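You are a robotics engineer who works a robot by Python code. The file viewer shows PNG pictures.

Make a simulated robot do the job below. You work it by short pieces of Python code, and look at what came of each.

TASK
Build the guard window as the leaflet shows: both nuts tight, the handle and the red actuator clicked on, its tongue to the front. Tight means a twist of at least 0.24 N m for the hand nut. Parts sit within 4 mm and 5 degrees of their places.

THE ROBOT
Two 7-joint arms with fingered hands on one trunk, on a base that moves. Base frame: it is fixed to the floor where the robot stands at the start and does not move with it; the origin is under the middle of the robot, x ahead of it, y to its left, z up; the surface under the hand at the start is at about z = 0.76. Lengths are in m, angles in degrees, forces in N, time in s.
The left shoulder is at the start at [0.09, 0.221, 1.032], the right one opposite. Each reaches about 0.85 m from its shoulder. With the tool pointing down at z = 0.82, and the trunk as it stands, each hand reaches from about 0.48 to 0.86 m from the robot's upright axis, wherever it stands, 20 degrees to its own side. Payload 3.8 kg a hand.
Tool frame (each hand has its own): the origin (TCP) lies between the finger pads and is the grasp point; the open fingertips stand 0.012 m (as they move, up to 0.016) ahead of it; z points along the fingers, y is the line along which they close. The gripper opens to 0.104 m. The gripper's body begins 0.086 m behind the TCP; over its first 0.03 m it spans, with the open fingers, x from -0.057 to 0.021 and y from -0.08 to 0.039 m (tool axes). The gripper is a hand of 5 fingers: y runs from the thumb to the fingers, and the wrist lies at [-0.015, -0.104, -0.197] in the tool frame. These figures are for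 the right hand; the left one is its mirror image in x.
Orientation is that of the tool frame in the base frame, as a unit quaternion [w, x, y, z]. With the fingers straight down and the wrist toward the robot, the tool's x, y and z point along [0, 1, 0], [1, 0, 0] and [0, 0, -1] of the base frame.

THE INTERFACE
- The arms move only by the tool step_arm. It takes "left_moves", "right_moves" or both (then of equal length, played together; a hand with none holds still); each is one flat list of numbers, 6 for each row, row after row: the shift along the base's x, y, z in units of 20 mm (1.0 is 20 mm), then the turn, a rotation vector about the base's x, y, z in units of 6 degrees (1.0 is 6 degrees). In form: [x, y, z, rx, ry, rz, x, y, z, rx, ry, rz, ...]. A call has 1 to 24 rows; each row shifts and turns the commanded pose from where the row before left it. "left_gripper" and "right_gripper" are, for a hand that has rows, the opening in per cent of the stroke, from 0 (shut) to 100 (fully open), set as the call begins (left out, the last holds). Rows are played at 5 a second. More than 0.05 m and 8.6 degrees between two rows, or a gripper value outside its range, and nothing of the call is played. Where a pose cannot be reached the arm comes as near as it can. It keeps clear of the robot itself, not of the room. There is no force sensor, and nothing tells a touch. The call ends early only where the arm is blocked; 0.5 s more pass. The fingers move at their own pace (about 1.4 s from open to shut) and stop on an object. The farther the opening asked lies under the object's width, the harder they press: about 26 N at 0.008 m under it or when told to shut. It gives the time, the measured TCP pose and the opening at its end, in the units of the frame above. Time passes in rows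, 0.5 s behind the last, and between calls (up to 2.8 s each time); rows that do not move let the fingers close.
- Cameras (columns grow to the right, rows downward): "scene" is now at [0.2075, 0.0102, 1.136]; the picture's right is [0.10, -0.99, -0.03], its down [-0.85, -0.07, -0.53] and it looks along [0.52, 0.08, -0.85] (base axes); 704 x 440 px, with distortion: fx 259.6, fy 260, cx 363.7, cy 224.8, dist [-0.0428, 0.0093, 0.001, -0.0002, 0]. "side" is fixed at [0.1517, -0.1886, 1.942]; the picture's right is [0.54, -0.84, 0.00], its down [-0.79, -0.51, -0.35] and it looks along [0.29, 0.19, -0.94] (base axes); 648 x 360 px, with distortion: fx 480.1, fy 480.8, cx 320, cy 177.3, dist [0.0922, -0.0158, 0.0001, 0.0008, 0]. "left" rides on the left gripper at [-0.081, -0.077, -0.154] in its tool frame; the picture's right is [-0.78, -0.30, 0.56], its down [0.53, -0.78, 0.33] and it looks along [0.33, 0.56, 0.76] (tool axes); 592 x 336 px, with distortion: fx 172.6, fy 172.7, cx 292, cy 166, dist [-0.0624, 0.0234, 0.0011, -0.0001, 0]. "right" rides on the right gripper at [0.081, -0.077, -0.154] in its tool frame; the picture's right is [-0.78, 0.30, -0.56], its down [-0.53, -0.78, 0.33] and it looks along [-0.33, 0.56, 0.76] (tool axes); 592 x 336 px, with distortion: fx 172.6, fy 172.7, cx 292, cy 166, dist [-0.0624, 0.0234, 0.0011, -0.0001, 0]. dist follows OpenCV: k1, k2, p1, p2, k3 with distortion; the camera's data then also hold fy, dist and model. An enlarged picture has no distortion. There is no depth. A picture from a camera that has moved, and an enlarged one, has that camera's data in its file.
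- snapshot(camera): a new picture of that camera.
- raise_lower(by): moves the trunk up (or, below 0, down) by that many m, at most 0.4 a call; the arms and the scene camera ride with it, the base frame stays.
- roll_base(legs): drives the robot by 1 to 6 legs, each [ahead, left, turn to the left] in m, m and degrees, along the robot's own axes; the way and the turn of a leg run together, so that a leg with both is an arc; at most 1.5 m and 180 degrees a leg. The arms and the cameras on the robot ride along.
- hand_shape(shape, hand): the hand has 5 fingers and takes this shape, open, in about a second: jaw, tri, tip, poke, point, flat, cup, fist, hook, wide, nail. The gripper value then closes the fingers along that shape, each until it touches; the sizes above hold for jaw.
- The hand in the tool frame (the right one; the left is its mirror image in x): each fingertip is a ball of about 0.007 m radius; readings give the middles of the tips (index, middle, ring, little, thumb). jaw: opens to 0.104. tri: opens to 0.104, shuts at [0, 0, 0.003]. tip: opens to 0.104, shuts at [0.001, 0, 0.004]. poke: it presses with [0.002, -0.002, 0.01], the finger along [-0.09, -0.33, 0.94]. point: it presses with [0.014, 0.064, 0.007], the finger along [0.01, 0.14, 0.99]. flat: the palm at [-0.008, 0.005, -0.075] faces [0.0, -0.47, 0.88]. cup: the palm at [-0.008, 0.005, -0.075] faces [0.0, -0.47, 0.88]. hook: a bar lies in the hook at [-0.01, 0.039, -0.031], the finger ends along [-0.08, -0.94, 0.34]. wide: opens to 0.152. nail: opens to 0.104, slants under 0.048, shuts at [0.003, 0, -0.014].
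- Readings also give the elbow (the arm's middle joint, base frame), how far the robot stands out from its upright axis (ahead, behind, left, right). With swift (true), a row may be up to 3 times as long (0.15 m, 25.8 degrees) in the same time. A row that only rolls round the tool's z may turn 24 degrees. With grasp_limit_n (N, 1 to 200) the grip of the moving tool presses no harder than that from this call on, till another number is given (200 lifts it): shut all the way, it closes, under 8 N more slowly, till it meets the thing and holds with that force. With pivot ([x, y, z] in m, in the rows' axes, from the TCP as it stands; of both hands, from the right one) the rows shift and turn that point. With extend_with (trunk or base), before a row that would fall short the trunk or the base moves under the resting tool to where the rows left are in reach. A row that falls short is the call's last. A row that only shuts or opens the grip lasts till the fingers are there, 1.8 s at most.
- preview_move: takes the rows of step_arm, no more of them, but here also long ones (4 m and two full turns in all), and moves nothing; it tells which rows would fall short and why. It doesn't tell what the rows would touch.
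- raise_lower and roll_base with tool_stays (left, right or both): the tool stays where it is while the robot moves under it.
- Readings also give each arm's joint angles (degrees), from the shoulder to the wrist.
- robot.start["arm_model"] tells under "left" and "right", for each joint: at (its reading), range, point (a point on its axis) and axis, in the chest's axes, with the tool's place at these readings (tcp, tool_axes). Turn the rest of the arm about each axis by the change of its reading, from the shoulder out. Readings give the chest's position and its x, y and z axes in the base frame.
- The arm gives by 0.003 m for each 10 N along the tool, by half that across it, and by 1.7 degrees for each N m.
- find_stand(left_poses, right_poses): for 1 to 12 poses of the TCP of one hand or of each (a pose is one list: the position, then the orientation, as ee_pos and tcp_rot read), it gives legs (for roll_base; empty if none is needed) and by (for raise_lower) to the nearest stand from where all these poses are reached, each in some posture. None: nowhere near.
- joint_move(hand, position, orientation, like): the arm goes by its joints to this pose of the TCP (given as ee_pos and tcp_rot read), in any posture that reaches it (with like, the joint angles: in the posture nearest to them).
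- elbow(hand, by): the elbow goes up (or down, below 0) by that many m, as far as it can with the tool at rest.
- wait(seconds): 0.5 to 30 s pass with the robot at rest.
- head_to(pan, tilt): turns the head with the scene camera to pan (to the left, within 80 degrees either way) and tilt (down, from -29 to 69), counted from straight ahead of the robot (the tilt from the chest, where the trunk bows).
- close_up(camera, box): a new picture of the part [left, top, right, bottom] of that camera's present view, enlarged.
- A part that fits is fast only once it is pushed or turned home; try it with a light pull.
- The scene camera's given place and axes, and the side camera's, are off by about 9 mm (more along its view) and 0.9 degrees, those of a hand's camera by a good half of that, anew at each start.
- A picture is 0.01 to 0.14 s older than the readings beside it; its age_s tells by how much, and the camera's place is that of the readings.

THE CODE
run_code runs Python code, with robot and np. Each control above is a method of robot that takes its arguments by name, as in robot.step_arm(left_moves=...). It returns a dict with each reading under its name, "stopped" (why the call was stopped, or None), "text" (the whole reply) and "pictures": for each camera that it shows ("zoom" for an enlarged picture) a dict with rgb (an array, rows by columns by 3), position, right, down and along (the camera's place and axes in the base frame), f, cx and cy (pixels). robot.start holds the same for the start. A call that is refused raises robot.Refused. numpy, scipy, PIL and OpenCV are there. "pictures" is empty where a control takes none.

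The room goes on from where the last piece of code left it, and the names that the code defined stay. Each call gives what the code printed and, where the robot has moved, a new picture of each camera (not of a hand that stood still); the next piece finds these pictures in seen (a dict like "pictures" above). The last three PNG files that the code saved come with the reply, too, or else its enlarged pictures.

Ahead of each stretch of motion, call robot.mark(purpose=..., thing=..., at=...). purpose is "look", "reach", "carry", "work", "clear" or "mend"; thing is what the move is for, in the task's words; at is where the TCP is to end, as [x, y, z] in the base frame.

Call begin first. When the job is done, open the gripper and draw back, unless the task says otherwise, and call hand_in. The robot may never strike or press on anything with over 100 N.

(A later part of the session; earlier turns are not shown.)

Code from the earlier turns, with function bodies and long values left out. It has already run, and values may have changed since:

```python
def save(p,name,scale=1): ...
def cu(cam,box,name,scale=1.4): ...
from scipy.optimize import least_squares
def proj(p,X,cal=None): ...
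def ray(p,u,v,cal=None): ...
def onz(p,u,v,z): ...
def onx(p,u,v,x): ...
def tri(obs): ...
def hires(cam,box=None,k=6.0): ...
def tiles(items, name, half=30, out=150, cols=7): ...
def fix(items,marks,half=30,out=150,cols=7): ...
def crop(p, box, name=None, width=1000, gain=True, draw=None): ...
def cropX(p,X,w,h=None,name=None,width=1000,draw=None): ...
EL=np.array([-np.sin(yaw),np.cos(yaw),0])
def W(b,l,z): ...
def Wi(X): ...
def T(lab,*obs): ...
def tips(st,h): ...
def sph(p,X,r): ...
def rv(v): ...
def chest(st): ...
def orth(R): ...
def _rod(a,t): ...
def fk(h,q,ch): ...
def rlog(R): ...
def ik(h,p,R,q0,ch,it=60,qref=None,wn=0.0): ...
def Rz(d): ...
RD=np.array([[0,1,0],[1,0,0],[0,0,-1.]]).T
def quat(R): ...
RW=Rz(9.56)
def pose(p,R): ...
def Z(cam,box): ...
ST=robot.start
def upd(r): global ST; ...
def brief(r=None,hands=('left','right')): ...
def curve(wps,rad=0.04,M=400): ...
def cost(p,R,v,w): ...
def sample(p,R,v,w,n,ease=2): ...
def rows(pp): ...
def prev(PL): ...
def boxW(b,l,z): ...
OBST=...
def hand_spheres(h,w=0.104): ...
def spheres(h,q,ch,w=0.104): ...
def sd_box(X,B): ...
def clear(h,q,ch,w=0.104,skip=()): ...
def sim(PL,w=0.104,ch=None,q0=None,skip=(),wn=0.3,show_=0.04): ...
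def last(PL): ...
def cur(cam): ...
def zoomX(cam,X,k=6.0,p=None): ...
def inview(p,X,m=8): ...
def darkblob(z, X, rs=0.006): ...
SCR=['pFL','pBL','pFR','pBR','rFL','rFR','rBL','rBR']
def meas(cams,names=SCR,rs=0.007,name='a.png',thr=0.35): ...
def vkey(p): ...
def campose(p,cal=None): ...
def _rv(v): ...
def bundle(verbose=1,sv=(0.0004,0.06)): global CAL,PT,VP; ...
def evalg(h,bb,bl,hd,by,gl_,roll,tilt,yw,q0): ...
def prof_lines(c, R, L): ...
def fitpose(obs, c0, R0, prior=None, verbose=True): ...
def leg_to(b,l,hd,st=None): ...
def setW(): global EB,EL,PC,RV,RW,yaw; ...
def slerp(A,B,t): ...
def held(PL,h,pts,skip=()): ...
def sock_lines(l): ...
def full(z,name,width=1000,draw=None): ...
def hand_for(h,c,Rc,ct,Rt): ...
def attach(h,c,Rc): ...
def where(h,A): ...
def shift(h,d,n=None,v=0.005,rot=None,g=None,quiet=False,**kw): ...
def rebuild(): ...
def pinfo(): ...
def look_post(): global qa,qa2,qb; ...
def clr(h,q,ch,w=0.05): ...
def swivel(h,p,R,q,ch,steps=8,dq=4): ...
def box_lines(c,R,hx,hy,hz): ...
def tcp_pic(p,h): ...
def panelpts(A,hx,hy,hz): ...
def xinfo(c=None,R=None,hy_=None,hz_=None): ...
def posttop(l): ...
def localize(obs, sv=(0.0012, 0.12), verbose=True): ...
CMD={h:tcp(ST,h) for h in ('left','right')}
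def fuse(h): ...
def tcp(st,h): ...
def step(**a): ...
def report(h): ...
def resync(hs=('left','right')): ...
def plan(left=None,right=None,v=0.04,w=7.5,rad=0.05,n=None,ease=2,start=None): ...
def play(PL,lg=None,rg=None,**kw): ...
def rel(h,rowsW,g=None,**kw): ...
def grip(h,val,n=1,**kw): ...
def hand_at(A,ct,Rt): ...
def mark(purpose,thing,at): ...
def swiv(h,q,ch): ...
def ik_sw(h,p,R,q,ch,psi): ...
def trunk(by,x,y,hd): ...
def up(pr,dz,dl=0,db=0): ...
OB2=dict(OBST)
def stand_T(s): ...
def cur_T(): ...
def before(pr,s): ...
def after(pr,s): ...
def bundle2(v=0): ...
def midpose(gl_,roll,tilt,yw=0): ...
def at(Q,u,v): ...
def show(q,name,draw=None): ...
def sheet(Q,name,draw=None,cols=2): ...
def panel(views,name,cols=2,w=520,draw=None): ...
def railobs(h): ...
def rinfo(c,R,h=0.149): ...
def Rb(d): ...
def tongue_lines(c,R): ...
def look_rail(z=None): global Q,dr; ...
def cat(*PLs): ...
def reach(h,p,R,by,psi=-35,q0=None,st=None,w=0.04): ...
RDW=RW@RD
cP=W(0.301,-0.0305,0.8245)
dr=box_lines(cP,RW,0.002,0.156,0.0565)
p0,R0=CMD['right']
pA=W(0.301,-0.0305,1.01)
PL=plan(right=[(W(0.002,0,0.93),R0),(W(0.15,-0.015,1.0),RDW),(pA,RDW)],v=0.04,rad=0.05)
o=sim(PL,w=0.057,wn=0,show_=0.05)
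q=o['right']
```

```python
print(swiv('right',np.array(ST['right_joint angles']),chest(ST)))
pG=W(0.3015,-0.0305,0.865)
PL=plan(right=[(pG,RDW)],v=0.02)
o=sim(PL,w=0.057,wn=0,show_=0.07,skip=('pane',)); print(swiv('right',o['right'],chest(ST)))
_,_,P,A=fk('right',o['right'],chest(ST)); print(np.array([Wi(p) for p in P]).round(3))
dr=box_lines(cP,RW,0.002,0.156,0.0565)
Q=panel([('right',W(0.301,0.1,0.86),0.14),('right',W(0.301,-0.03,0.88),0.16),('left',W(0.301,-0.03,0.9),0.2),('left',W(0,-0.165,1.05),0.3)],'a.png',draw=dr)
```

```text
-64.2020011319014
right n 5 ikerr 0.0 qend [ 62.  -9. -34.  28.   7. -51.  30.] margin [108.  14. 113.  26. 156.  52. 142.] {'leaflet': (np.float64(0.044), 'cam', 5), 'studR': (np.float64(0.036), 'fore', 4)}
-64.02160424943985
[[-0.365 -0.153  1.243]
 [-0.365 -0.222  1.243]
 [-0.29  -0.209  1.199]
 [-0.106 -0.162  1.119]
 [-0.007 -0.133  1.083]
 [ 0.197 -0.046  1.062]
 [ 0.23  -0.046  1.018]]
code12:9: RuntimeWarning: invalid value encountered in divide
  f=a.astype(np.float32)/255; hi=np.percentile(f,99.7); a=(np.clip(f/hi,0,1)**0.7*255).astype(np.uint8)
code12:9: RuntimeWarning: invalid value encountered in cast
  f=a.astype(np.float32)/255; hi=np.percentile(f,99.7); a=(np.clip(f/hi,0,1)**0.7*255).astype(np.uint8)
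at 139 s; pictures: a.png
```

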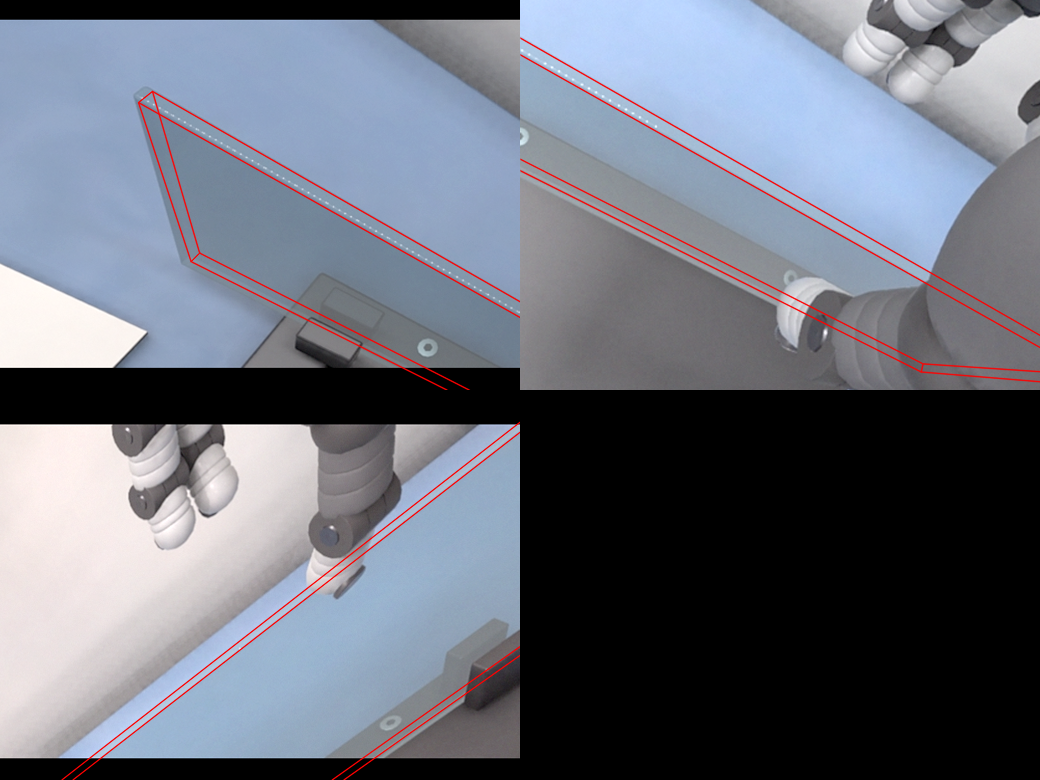

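```python
pG=W(0.3025,-0.0295,0.865)
PL=plan(right=[(pG,RDW)],v=0.018)
play(PL,rg=28)
print(np.array([Wi(t) for t in tips(ST,'right')]).round(4))
Q=panel([('right',W(0.301,0.1,0.86),0.14),('right',W(0.301,-0.03,0.87),0.12),('left',W(0.301,-0.03,0.87),0.15),('scene',W(0.301,-0.03,0.87),0.15)],'a.png',draw=dr)
```

```text
right t 141.0 TCP W [304.2 -30.3 863.5] meas-cmd mm [ 1.7 -0.8 -1.5] deg [0.04 0.1  0.13] w 0.0284 q [66, -7, -47, 25, 19, -50, 33] elbW [-0.097 -0.164  1.131] chest z 1.2455
[[ 0.3242 -0.021   0.8604]
 [ 0.3262 -0.039   0.8593]
 [ 0.298  -0.056   0.9181]
 [ 0.2964 -0.0661  0.9258]
 [ 0.2811 -0.0301  0.8608]]
at 141 s; pictures: scene, right, side, a.png
```

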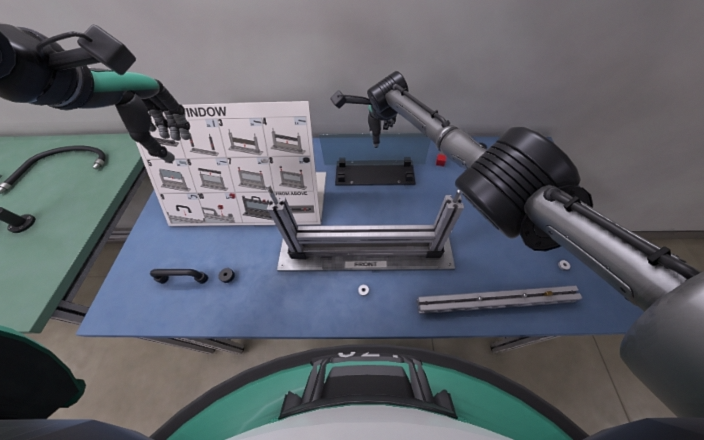

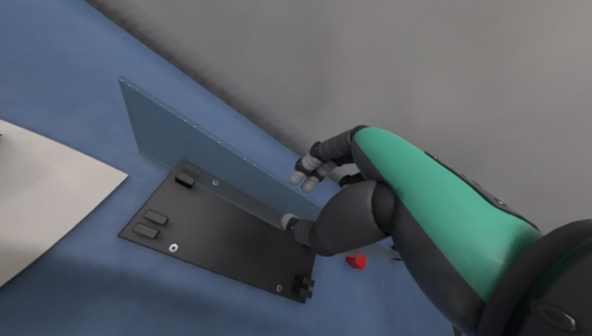

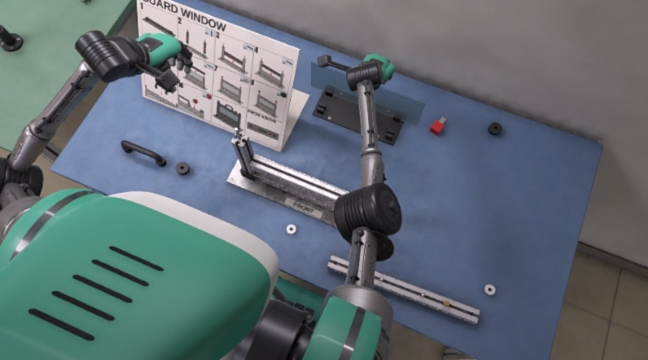

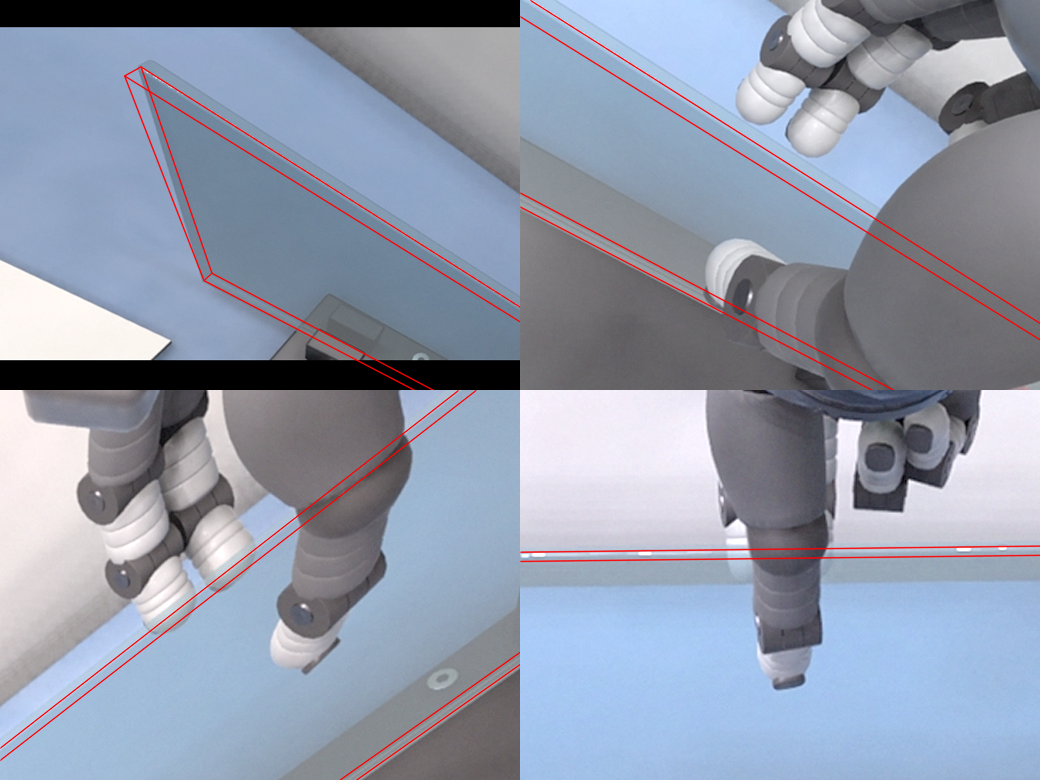

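```python
grip('right',0)
Q=panel([('scene',W(0.301,0.126,0.85),0.12),('scene',W(0.301,-0.187,0.83),0.18),('side',W(0.301,0.126,0.84),0.16),('side',W(0.301,-0.187,0.84),0.16)],'a.png',draw=dr)
```

```text
right t 143.0 TCP W [304.2 -30.  863.4] meas-cmd mm [ 1.7 -0.5 -1.6] deg [ 0.03 -0.    0.16] w 0.0 q [66, -7, -47, 25, 19, -50, 33] elbW [-0.103 -0.166  1.13 ] chest z 1.2455
[[0.0086, 0.004, 0.0043], [-0.0089, 0.0051, 0.0027], [-0.0253, -0.0073, -0.0603], [-0.0359, -0.0081, -0.0661], [0.0, -0.0085, 0.0022]]
at 143 s; pictures: scene, right, side, a.png
```

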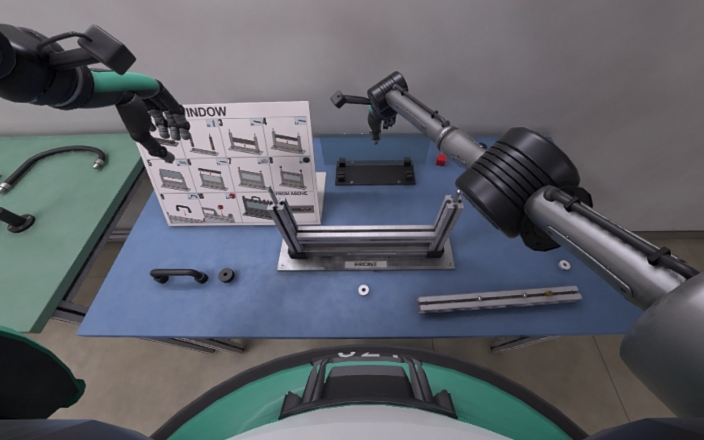

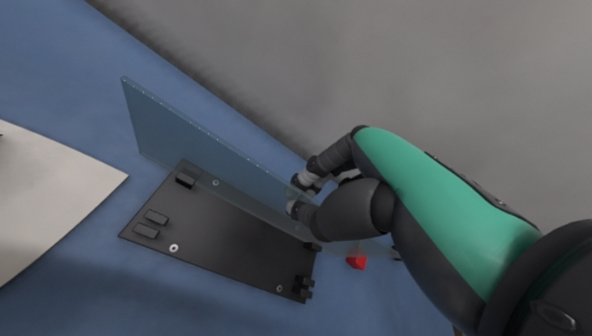

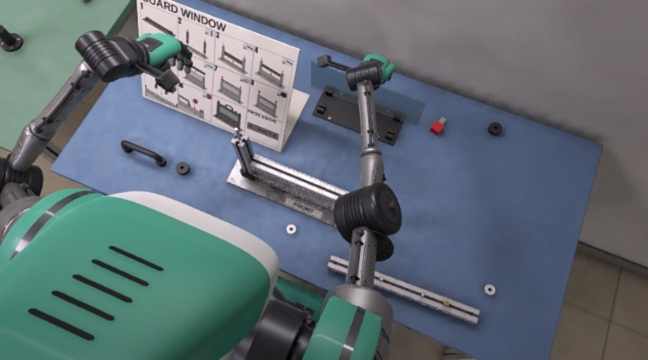

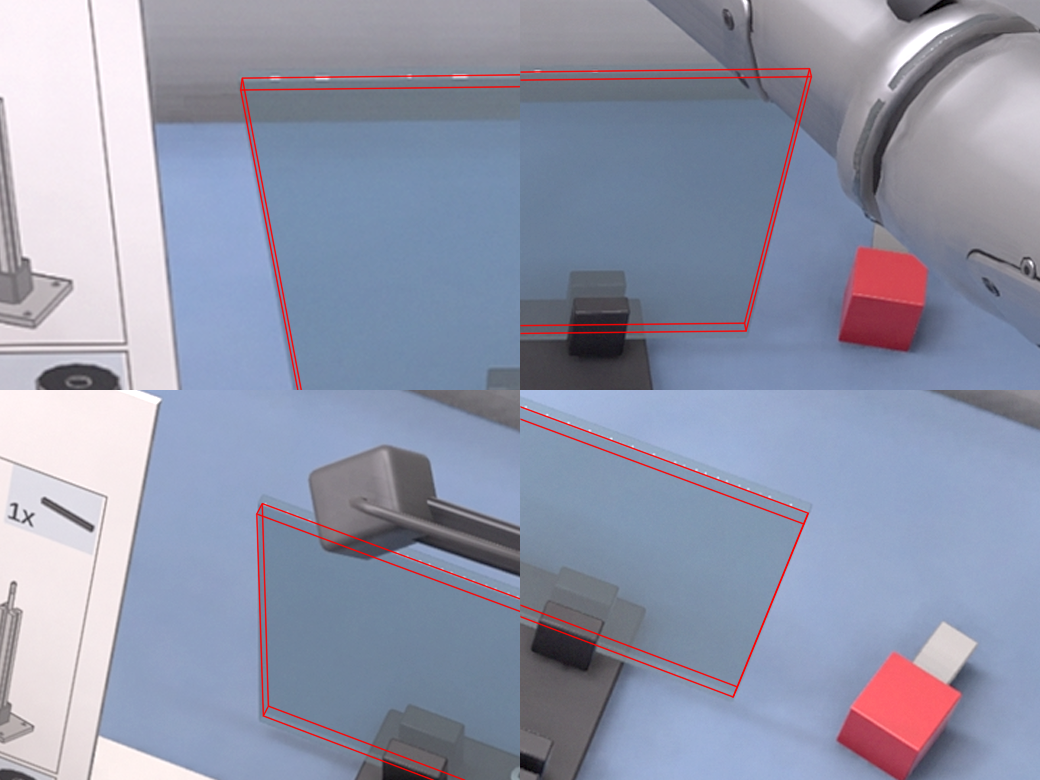

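```python
Q=panel([('right',W(0.303,-0.03,0.865),0.07),('left',W(0.303,-0.03,0.865),0.1)],'b.png')
cP1=W(0.302,-0.030,0.8245)
AP_=attach('right',cP1,RW)
mark('carry','clear pane',W(0,0,0.955))
PL=plan(right=[up(CMD['right'],0.045)],v=0.012)
play(PL)
print(ST['right_fingertips'])
cP,RP=where('right',AP_)
dr=box_lines(cP,RP,0.002,0.156,0.0565)
Q=panel([('scene',cP+0.15*EL,0.2),('scene',cP-0.15*EL,0.2),('side',cP+0.15*EL,0.16),('side',cP-0.15*EL,0.16)],'a.png',draw=dr)
```

```text
right t 144.6 TCP W [303.2 -28.2 908.5] meas-cmd mm [ 0.7  1.3 -1.5] deg [0.01 0.06 0.08] w 0.0 q [68, -1, -54, 38, 26, -58, 37] elbW [-0.094 -0.193  1.131] chest z 1.2454
[[0.0085, 0.0049, 0.0039], [-0.0089, 0.0051, 0.0027], [-0.0262, -0.0052, -0.0639], [-0.037, -0.0049, -0.0702], [0.0, -0.0085, 0.0022]]
at 145 s; pictures: scene, right, side, b.png, a.png
```

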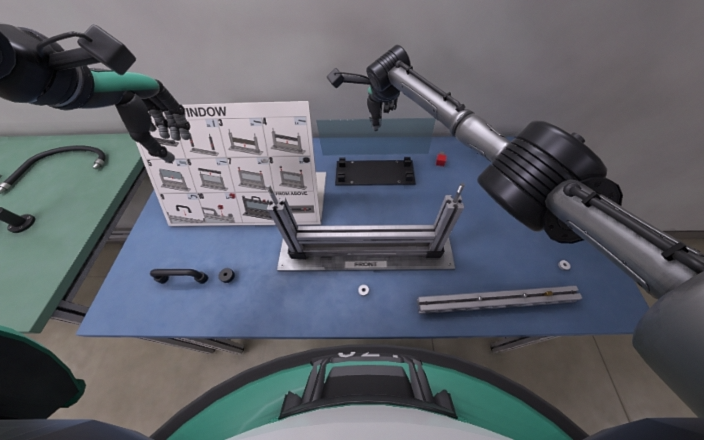

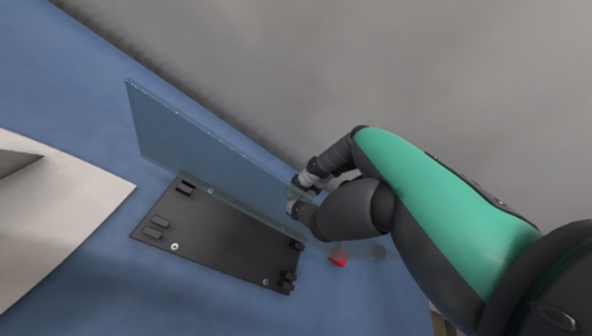

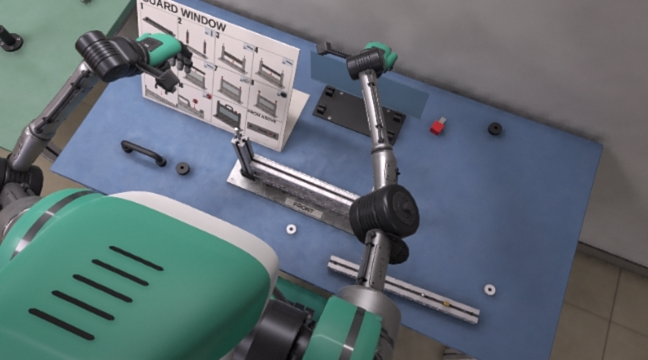

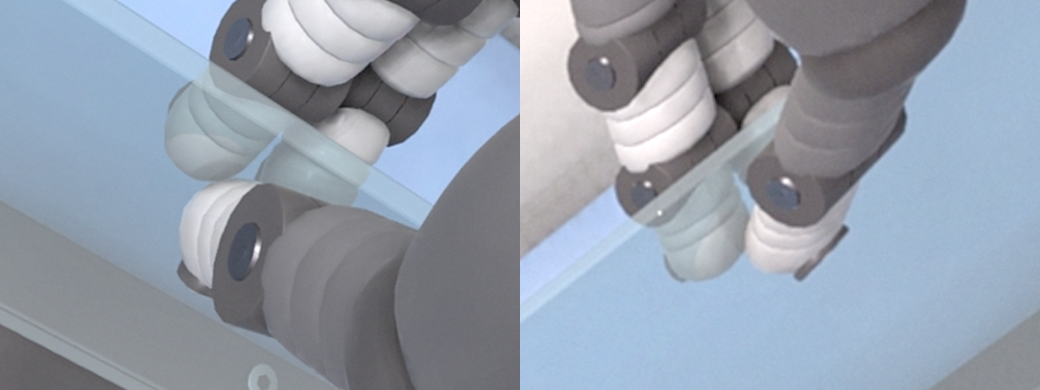

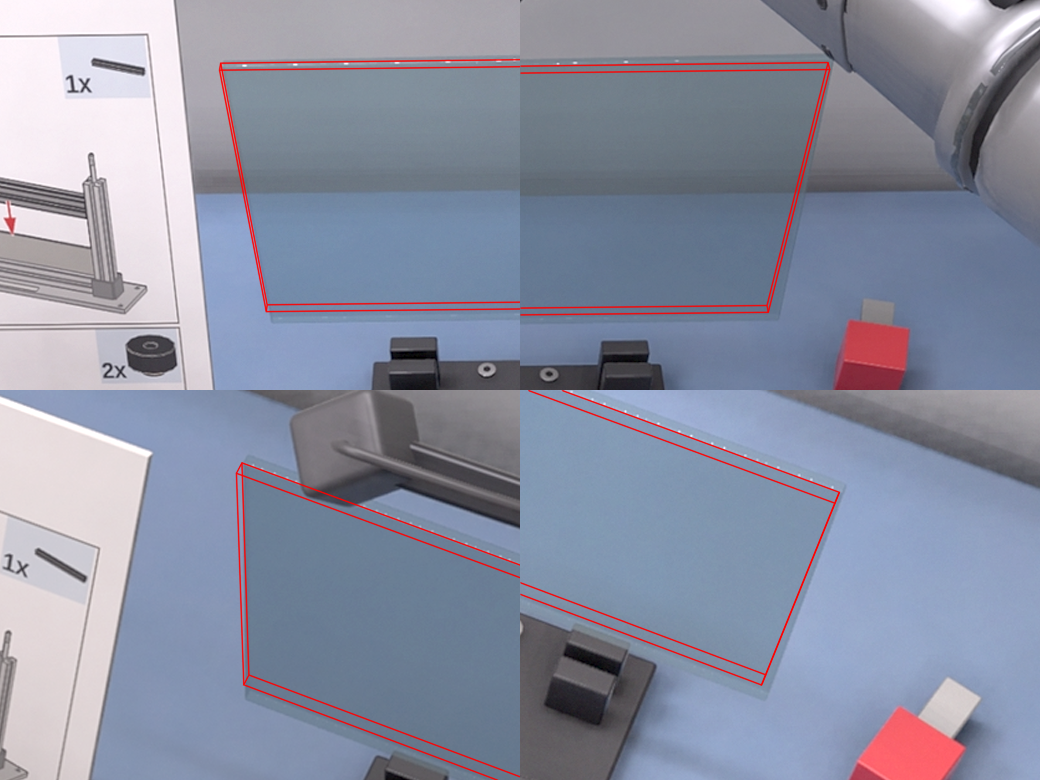

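```python
r=upd(robot.raise_lower(by=0.11)); brief(); resync(); report('right'); report('left')
print(ST['right_fingertips'])
cP,RP=where('right',AP_)
def pc(sl,sz,c=None,R=None,sb=0): 
    c=cP if c is None else c; R=RP if R is None else R
    return c+R@np.array([0.002*sb,0.156*sl,0.0565*sz])
dr=box_lines(cP,RP,0.002,0.156,0.0565)
Q=panel([('scene',pc(1,1),0.04),('scene',pc(-1,1),0.04),('scene',pc(1,-1),0.04),('scene',pc(-1,-1),0.04),('side',pc(1,1),0.04),('side',pc(-1,1),0.04),('side',pc(1,-1),0.04),('side',pc(-1,-1),0.04),('right',pc(1,1),0.04),('right',pc(1,-1),0.04),('left',pc(1,1),0.04),('left',pc(1,-1),0.04)],'a.png',cols=4,w=300)
```

```text
t 146.5 stopped None base [0.0878, -0.0109, 9.5] chest [0.0611, -0.0161, 1.3568] pitch 0.2
left [0.4533, 0.3572, 1.1913] [-0.004, 0.648, 0.762, -0.001] w 0.0369 q [16.2, 58.2, 1.1, 129.0, 53.4, -92.9, 31.4] elb [0.0939, 0.4663, 1.2155]
right [0.7776, 0.0778, 1.0172] [-0.001, 0.645, 0.764, -0.001] w 0.0 q [66.3, -10.9, -30.7, 21.5, 8.0, -52.3, 26.9] elb [0.3907, -0.113, 1.2631]
right t 146.5 TCP W [ 302.9  -28.1 1017.6] meas-cmd mm [0. 0. 0.] deg [0. 0. 0.] w 0.0 q [66, -11, -31, 22, 8, -52, 27] elbW [-0.109 -0.151  1.263] chest z 1.3568
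left t 146.5 TCP W [  31.3  300.7 1191.5] meas-cmd mm [0. 0. 0.] deg [0. 0. 0.] w 0.0369 q [16, 58, 1, 129, 53, -93, 31] elbW [-0.306  0.469  1.216] chest z 1.3568
[[0.0077, 0.0041, 0.0045], [-0.0089, 0.0051, 0.0027], [-0.0262, -0.0052, -0.0639], [-0.037, -0.0049, -0.0702], [0.0, -0.0085, 0.0022]]
at 147 s; pictures: scene, right, left, side, a.png
```

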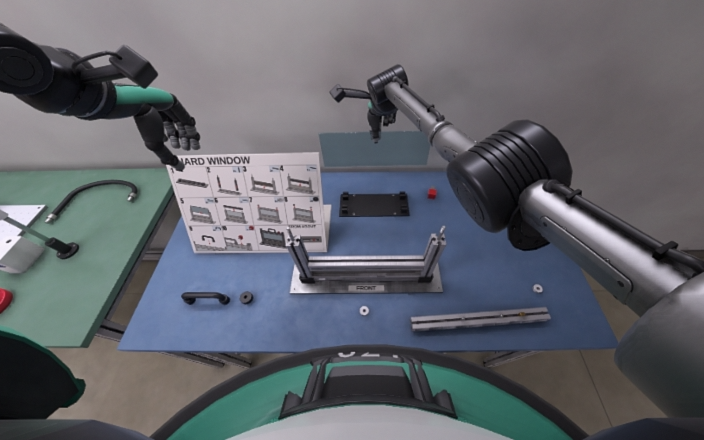

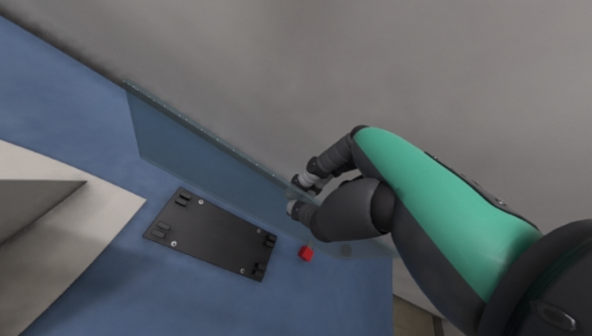

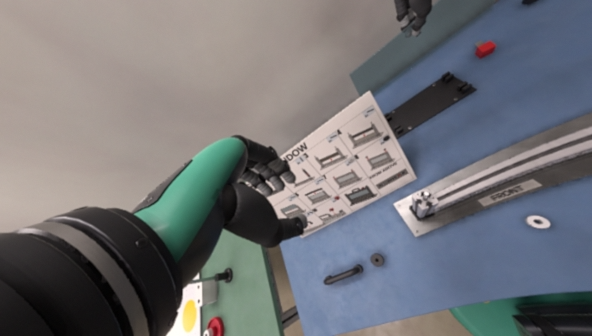

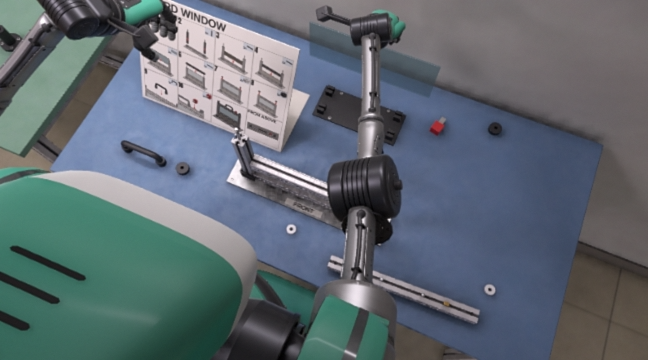

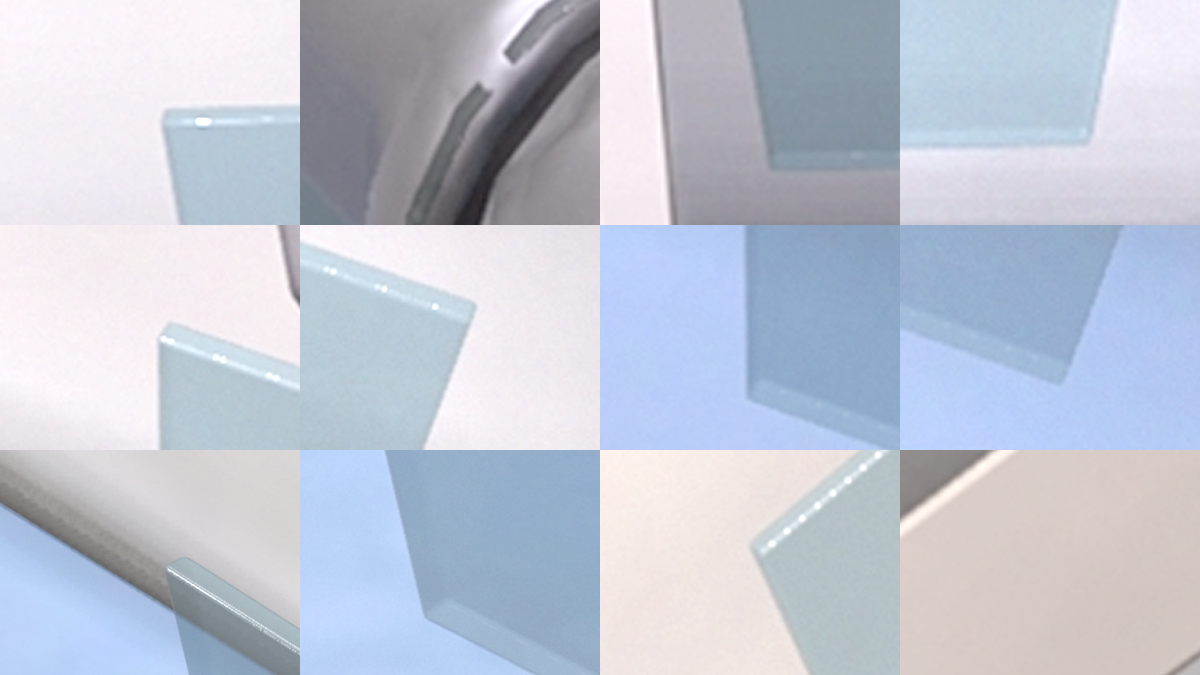

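```python
obs=meas(['scene','left','right'],name='b.png')
for c in ('scene','left','right'):
    o=[x for x in obs if x[1]['cam']==c]
    if len(o)>=3: localize(o)
def fitpane(O,c0,R0,dims=(0.004,0.312,0.113),sd=(0.001,0.002,0.005)):
    def f(x):
        R=_rv(x[3:6])@R0; d=(np.array(dims)+x[6:9])/2; r=[]
        for m,p,u,v in O:
            X=c0+x[:3]+R@(np.array(m)*d); t,dd=ray(p,u,v); r+=list(np.cross(X-t,dd)/0.0005)
        return np.r_[r,x[6:9]/np.array(sd),x[:3]/0.02,x[3:6]/0.2]
    s=least_squares(f,np.zeros(9),x_scale=1e-3); x=s.x
    c=c0+x[:3]; R=_rv(x[3:6])@R0; d=np.array(dims)+x[6:9]
    print('centre W',(Wi(c)*1000).round(1),'rot W',np.degrees(RW.T@rlog(R@RW.T)).round(2),'dims',(d*1000).round(1),'res',(np.linalg.norm(s.fun[:3*len(O)].reshape(-1,3),axis=1)*0.5).round(1))
    return c,R,d
O=[((1,1,1),163,111),((-1,1,1),164,129),((-1,1,-1),771,169),((-1,-1,-1),1089,143),((1,1,1),171,323),((-1,1,1),160,341),((1,-1,1),477,305),((-1,-1,1),469,322),((-1,1,-1),748,401),((-1,-1,-1),1063,385),((1,1,1),186,557),((-1,1,1),167,568),((-1,1,-1),426,617),((1,1,1),751,544)]
O=[(m,*at(Q,u,v)) for m,u,v in O]
cP,RP,dP=fitpane(O,cP,RP)
report('right')
```

```text
0 scene pFL 1.21 [0.4 0.2] | 1 scene pFR 1.18 [ 0.4 -0. ] | 2 scene rFL 0.9 [0.5 0.4] | 3 scene rFR 0.91 [0.4 0.4] | 4 scene rBL 0.86 [0.4 0.5] | 5 scene rBR 0.89 [0.3 0.3] | 6 left pFL 1.11 [ 3.7 -3.2] | 7 left pBL 1.08 [ 3.6 -3. ] | 8 left rFL 0.91 [ 3.3 -3.8] | 9 left rFR 0.97 [ 3.9 -4.9] | 10 left rBL 0.83 [ 3.  -3.6] | 11 left rBR 0.84 [ 3.3 -4.7] | 12 right rFL 1.31 [-5.2 -0.1] | 13 right rFR 1.18 [-2.9  0.2] | 14 right rBL 1.29 [-4.  -0.9] | 15 right rBR 1.14 [-2.4 -0.7] | 
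scene shift W mm [-0.2  0.   0.1] rot W [ 0.02 -0.02 -0.  ] res [ 0.2  0.   0.   0.3 -0.1 -0.1 -0.1 -0.1 -0.1 -0.2  0.   0.1]
left shift W mm [-0.2  1.  -0.2] rot W [ 0.12  0.04 -0.  ] res [ 0.3 -0.  -0.3 -0.2 -0.4  0.2  0.3  0.1 -0.4  0.   0.3  0.1]
right shift W mm [ 0.3 -1.  -0.7] rot W [-0.04 -0.02 -0.03] res [ 0.3  0.  -0.1 -0.1  0.  -0.1 -0.2  0.3]
centre W [299.9 -30.3 977.6] rot W [-1.05  4.56 -0.24] dims [  3.5 313.1 114. ] res [0.3 0.5 0.2 0.2 0.3 0.3 0.1 0.2 0.2 0.2 0.  0.3 0.2 0.3]
right t 146.5 TCP W [ 302.4  -29.7 1017.3] meas-cmd mm [-0.5 -1.7 -0.2] deg [-0.03 -0.06 -0.  ] w 0.0 q [66, -11, -31, 22, 8, -52, 27] elbW [-0.109 -0.151  1.263] chest z 1.3568
at 147 s; pictures: b.png
```

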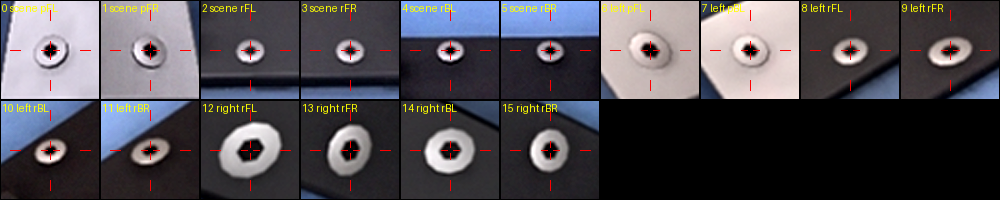

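```python
AP_=attach('right',cP,RP); resync(('right',))
hz=dP[2]/2
wp=[hand_at(AP_,W(0.255,-0.062,1.04),slerp(RP,RW,0.4)),hand_at(AP_,W(0.16,-0.06,1.05),slerp(RP,RW,0.9)),hand_at(AP_,W(0.06,0,1.05),RW),hand_at(AP_,W(0.02,0,1.045),RW),hand_at(AP_,W(0,0,0.979+hz),RW)]
PL=plan(right=wp,v=0.024,rad=0.03,ease=3)
OBST.pop('pane',None); OB2.pop('pane',None)
sim(PL,w=0.005,wn=0)
pts=[AP_[0]+AP_[1]@np.array([0,0.157*a,hz*b]) for a in np.linspace(-1,1,33) for b in (-1,-0.5,0,0.5,1)]
held(PL,'right',pts)
print(np.array([Wi(p) for p in PL['right'][0]]).round(3))
prev(PL)
```

```text
right n 18 ikerr 0.0 qend [  18.   10.  -47.  125.  -10. -100.   45.] margin [ 84.  12. 100.  19. 154.  15. 127.] {}
held {'leaflet': (0.024, 7), 'postL': (0.01, 18), 'studL': (0.004, 17), 'postR': (0.01, 18), 'studR': (0.004, 18)}
[[ 0.302 -0.03   1.017]
 [ 0.299 -0.032  1.022]
 [ 0.293 -0.036  1.031]
 [ 0.283 -0.043  1.044]
 [ 0.27  -0.052  1.061]
 [ 0.254 -0.06   1.077]
 [ 0.231 -0.061  1.082]
 [ 0.207 -0.061  1.085]
 [ 0.184 -0.06   1.087]
 [ 0.161 -0.058  1.089]
 [ 0.139 -0.048  1.09 ]
 [ 0.119 -0.036  1.09 ]
 [ 0.098 -0.024  1.09 ]
 [ 0.078 -0.011  1.09 ]
 [ 0.056 -0.002  1.089]
 [ 0.033 -0.     1.086]
 [ 0.016 -0.     1.083]
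 [ 0.005 -0.     1.078]
 [-0.001 -0.     1.076]]
18 rows; every row is in reach
right fingertips at the last pose, as now bent (base frame): [[0.476, 0.064, 1.074], [0.48, 0.047, 1.075], [0.468, 0.027, 1.142], [0.469, 0.016, 1.146], [0.466, 0.054, 1.075]]
at 147 s; pictures: scene, side
```

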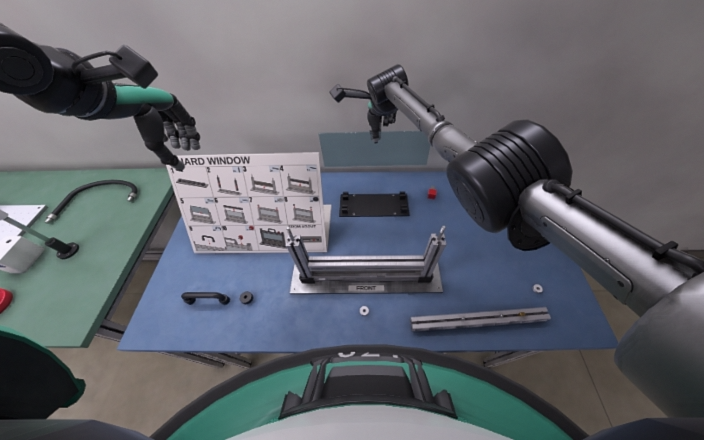

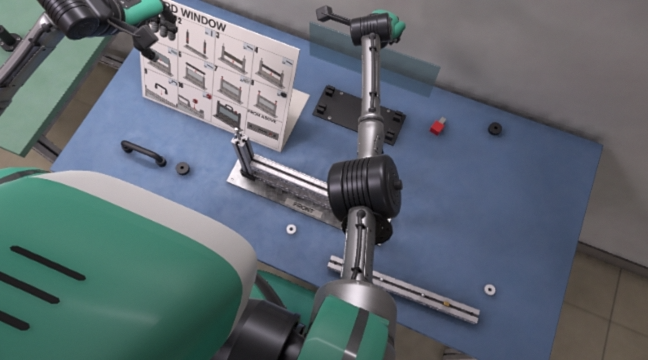

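```python
wp=[hand_at(AP_,W(0.255,-0.068,1.04),slerp(RP,RW,0.4)),hand_at(AP_,W(0.16,-0.066,1.05),slerp(RP,RW,0.9)),hand_at(AP_,W(0.07,0,1.05),RW),hand_at(AP_,W(0.018,0,1.043),RW)]
PL=plan(right=wp,v=0.024,rad=0.03,ease=3)
play(PL)
print(ST['right_fingertips'])
cP,RP=where('right',AP_)
def pc(sl,sz,sb=0): return cP+RP@(np.array([sb,sl,sz])*dP/2)
obs=meas(['scene','left','right'],name='b.png')
for c in ('scene','left','right'):
    o=[x for x in obs if x[1]['cam']==c]
    if len(o)>=3: localize(o)
dr=box_lines(cP,RP,*(dP/2))
Q=panel([('scene',pc(1,1),0.04),('scene',pc(-1,1),0.04),('scene',pc(1,-1),0.04),('scene',pc(-1,-1),0.04),('side',pc(1,1),0.04),('side',pc(-1,1),0.04),('side',pc(1,-1),0.04),('side',pc(-1,-1),0.04),('right',pc(1,1),0.04),('right',pc(1,-1),0.04),('left',pc(1,1),0.04),('left',pc(1,-1),0.04)],'a.png',cols=4,w=300)
```

```text
right t 150.5 TCP W [  17.     0.8 1084. ] meas-cmd mm [-0.3  0.9  1.2] deg [-0.14 -0.03 -0.41] w 0.0 q [30, 16, -52, 122, 1, -101, 54] elbW [-0.22  -0.278  1.116] chest z 1.3573
[[0.0077, 0.0041, 0.0045], [-0.0112, 0.0053, 0.0049], [-0.0262, -0.0052, -0.0639], [-0.037, -0.0049, -0.0702], [-0.0006, -0.0079, 0.0019]]
0 scene pFL 1.18 [0.1 0.4] | 1 scene pFR 1.2 [ 0.5 -0. ] | 2 scene rFL 0.41 [0.3 0.2] | 3 scene rFR 0.37 [0.3 0.1] | 4 left pFL 1.07 [-2.1 -4.5] | 5 left pBL 1.07 [-1.6 -3.9] | 6 left rFL 0.89 [-1.7 -4. ] | 7 left rFR 0.98 [-2.1 -4.7] | 8 left rBL 0.8 [-1.6 -3.8] | 9 left rBR 0.83 [-2.  -4.5] | 10 right pFL 1.3 [-3.3  4.2] | 11 right pBL 0.36 [ -2.7 -14.6] | 12 right pFR 1.05 [-1.3  1.7] | 13 right pBR 0.94 [-1.3  1.4] | 14 right rFL 0.45 [-1.7  1.6] | 15 right rBL 0.78 [-1.8  1.3] | 16 right rBR 0.68 [-1.8  0.9] | 
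scene shift W mm [ 0.   0.  -0.2] rot W [ 0.02 -0.01 -0.01] res [ 0.2 -0.1 -0.   0.2 -0.2 -0.1 -0.1 -0. ]
left shift W mm [-0.7  0.  -0.7] rot W [ 0.05  0.12 -0.02] res [ 0.3 -0.1 -0.2 -0.2 -0.2  0.2  0.1  0.1 -0.2  0.   0.2  0.2]
right shift W mm [-2.2  1.7 -2. ] rot W [-0.33 -0.3   0.11] res [ -3.  -12.1   0.3  18.9  -0.4  -0.8  -0.3  -0.8   2.   -3.2   2.1  -1.9   1.    0.3]
at 151 s; pictures: scene, right, side, b.png, a.png
```

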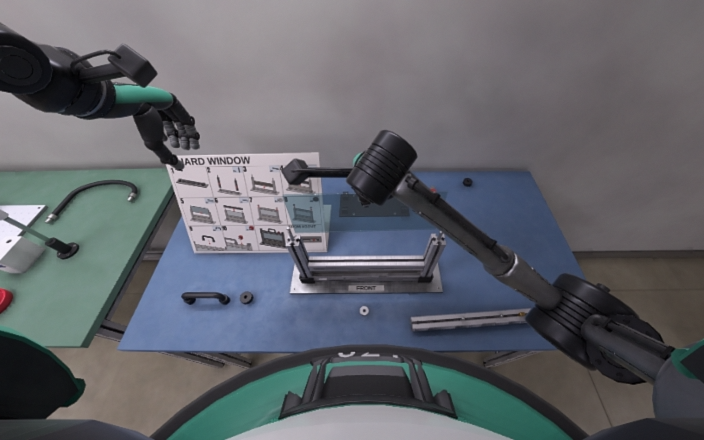

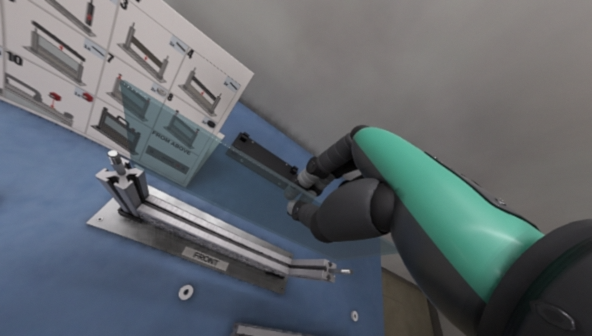

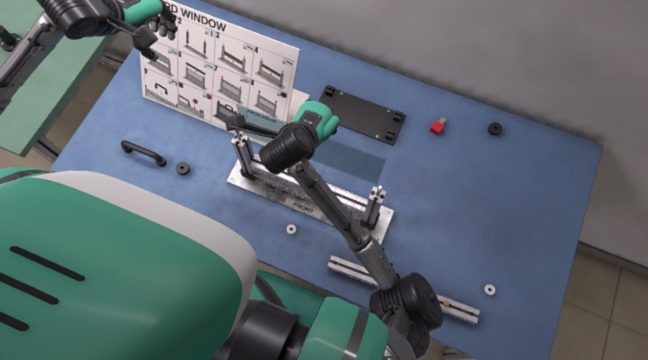

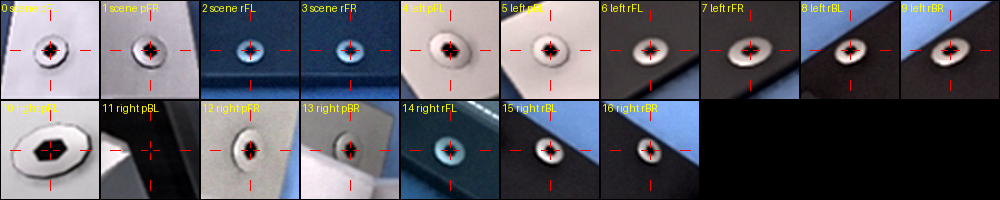

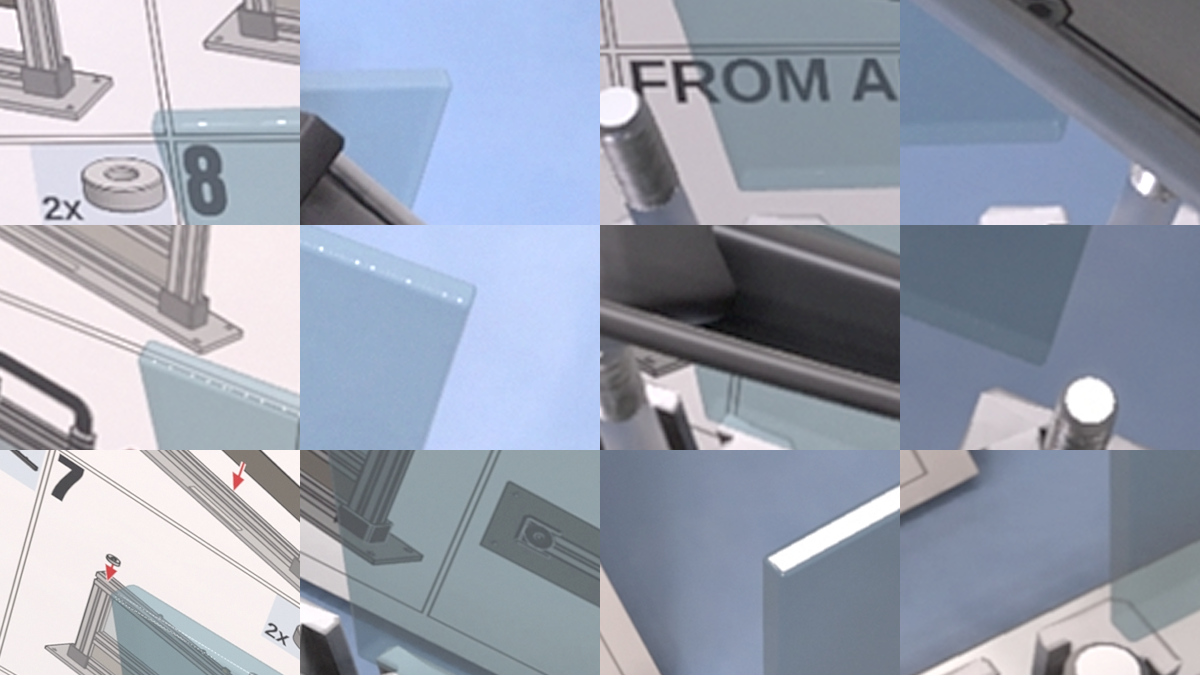

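```python
localize([obs[i] for i in (10,12,14,15,16)])
O=[((1,1,1),153,110),((-1,1,1),153,131),((1,-1,1),448,69),((-1,-1,1),451,89),((-1,1,-1),740,190),((-1,-1,-1),1061,141),((1,1,1),149,340),((-1,1,1),137,361),((1,-1,1),476,285),((-1,-1,1),470,307),((-1,1,-1),706,417),((-1,-1,-1),1046,365),((1,1,1),131,583),((-1,1,1),112,595),((-1,1,-1),368,660),((1,1,1),764,557),((-1,1,1),781,577),((-1,1,-1),1130,642),((1,1,-1),1112,622)]
O=[(m,*at(Q,u,v)) for m,u,v in O]
cP,RP,dP=fitpane(O,cP,RP)
report('right')
for a in (1,-1):
    for b in (1,-1): print(a,b,(Wi(pc(a,b))*1000).round(1))
Q2=panel([('right',tcp(ST,'right')[0],0.07),('left',tcp(ST,'right')[0],0.1)],'b.png')
```

```text
right shift W mm [0.8 0.1 0.5] rot W [-0.01 -0.03 -0.07] res [-0.1 -0.3  0.3 -0.1 -0.3  0.  -0.2  0.1  0.4  0.4]
centre W [  15.4   -0.1 1044.4] rot W [0.02 4.43 1.23] dims [  3.4 313.1 114.9] res [0.3 0.4 0.5 0.5 0.2 0.2 0.6 0.7 0.5 0.3 0.7 0.4 0.2 0.6 1.1 0.4 0.3 0.1 0.3]
right t 150.5 TCP W [  17.9   -0.1 1084. ] meas-cmd mm [0.5 0.  1.2] deg [-0.12 -0.06 -0.4 ] w 0.0 q [30, 16, -52, 122, 1, -101, 54] elbW [-0.22  -0.278  1.116] chest z 1.3573
1 1 [  16.5  156.4 1101.8]
1 -1 [  7.6 156.4 987.3]
-1 1 [  23.2 -156.6 1101.4]
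-1 -1 [  14.3 -156.6  986.9]
at 151 s; pictures: b.png
```

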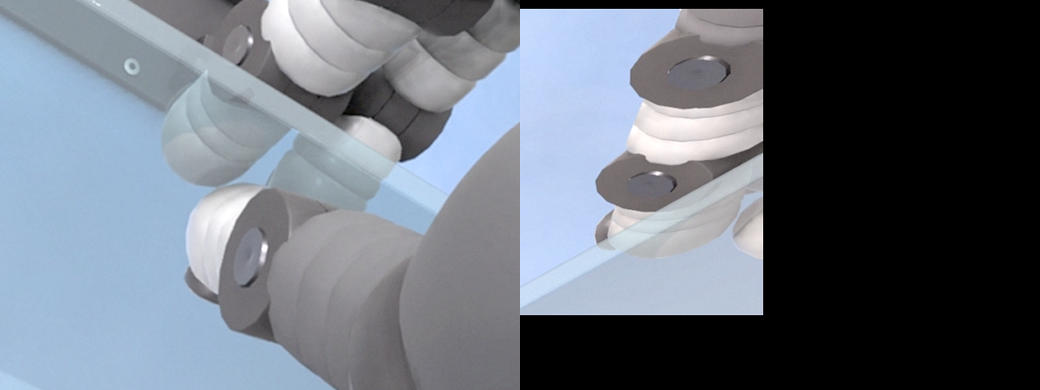

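```python
dP=np.array([0.0036,0.3131,0.1145]); hz=dP[2]/2
def goal(h,c,Rc,ct,Rt):
    # commanded pose that moves the held thing from (c,Rc) to (ct,Rt), keeping the present meas-cmd offset
    p,R=CMD[h]; D=Rt@Rc.T; return ct+D@(p-c),D@R
AP_=attach('right',cP,RP)
PL=plan(right=[goal('right',cP,RP,W(0.007,0,1.040),slerp(RP,RW,0.8)),goal('right',cP,RP,W(0,0,0.976+hz),RW)],v=0.008,w=2,rad=0.01)
print(len(PL['right'][0])); sim(PL,w=0.005,wn=0)
play(PL); print(ST['right_fingertips'])
def see_pane():
    global cP,RP,Q,dr
    obs=meas(['scene','left','right'],names=[n for n in SCR if n not in('pBR',)],name='b.png',thr=0.7)
    for c in ('scene','left','right'):
        o=[x for x in obs if x[1]['cam']==c]
        if len(o)>=3: localize(o)
    cP,RP=where('right',AP_)
    dr=box_lines(cP,RP,*(dP/2))
    Q=panel([('scene',pc(1,1),0.04),('scene',pc(-1,1),0.04),('scene',pc(1,-1),0.04),('scene',pc(-1,-1),0.04),('side',pc(1,1),0.04),('side',pc(-1,1),0.04),('side',pc(1,-1),0.04),('side',pc(-1,-1),0.04),('right',pc(1,1),0.04),('right',pc(1,-1),0.04),('left',pc(1,1),0.04),('left',pc(1,-1),0.04)],'a.png',cols=4,w=300,draw=dr)
    for a in (1,-1):
        for b in (1,-1): print(a,b,(Wi(pc(a,b))*1000).round(1))
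see_pane()
```

```text
6
right n 5 ikerr 0.0 qend [ 26.  19. -56. 126.  -7. -99.  59.] margin [ 92.  40.  91.  18. 157.  15. 113.] {}
right t 151.9 TCP W [   0.5    0.5 1074.3] meas-cmd mm [1.6 0.5 2.6] deg [-0.   -0.13 -0.2 ] w 0.0 q [26, 19, -56, 126, -7, -100, 58] elbW [-0.236 -0.289  1.108] chest z 1.3573
[[0.0104, 0.0033, 0.0044], [-0.0112, 0.0053, 0.0049], [-0.0262, -0.0052, -0.0639], [-0.037, -0.0049, -0.0702], [-0.0006, -0.0079, 0.0019]]
0 scene pFL 1.24 [0.1 0.3] | 1 scene pFR 1.2 [0.3 0. ] | 2 left pFL 1.08 [-1.9 -4.3] | 3 left pBL 1.06 [-1.5 -3.7] | 4 left rFL 0.87 [-1.6 -4. ] | 5 left rFR 1.01 [-2.  -4.6] | 6 left rBL 0.79 [-1.6 -3.7] | 7 left rBR 0.86 [-1.9 -4.4] | 8 right pFL 1.31 [-0.5  0. ] | 9 right pFR 1.11 [-0.7 -0.5] | 10 right rBL 0.73 [-1. -0.] | 
left shift W mm [-0.6  0.  -0.7] rot W [ 0.05  0.11 -0.02] res [ 0.3 -0.  -0.2 -0.3 -0.2  0.3  0.2  0.1 -0.2 -0.   0.2  0.2]
right shift W mm [-0.1 -0.2  0.3] rot W [-0.   -0.01 -0.02] res [-0.1  0.  -0.  -0.1  0.3  0.1]
1 1 [   0.6  156.2 1091.9]
1 -1 [  0.7 156.4 977.4]
-1 1 [   1.3 -156.9 1091.4]
-1 -1 [   1.4 -156.7  976.9]
at 152 s; pictures: scene, right, side, b.png, a.png
```

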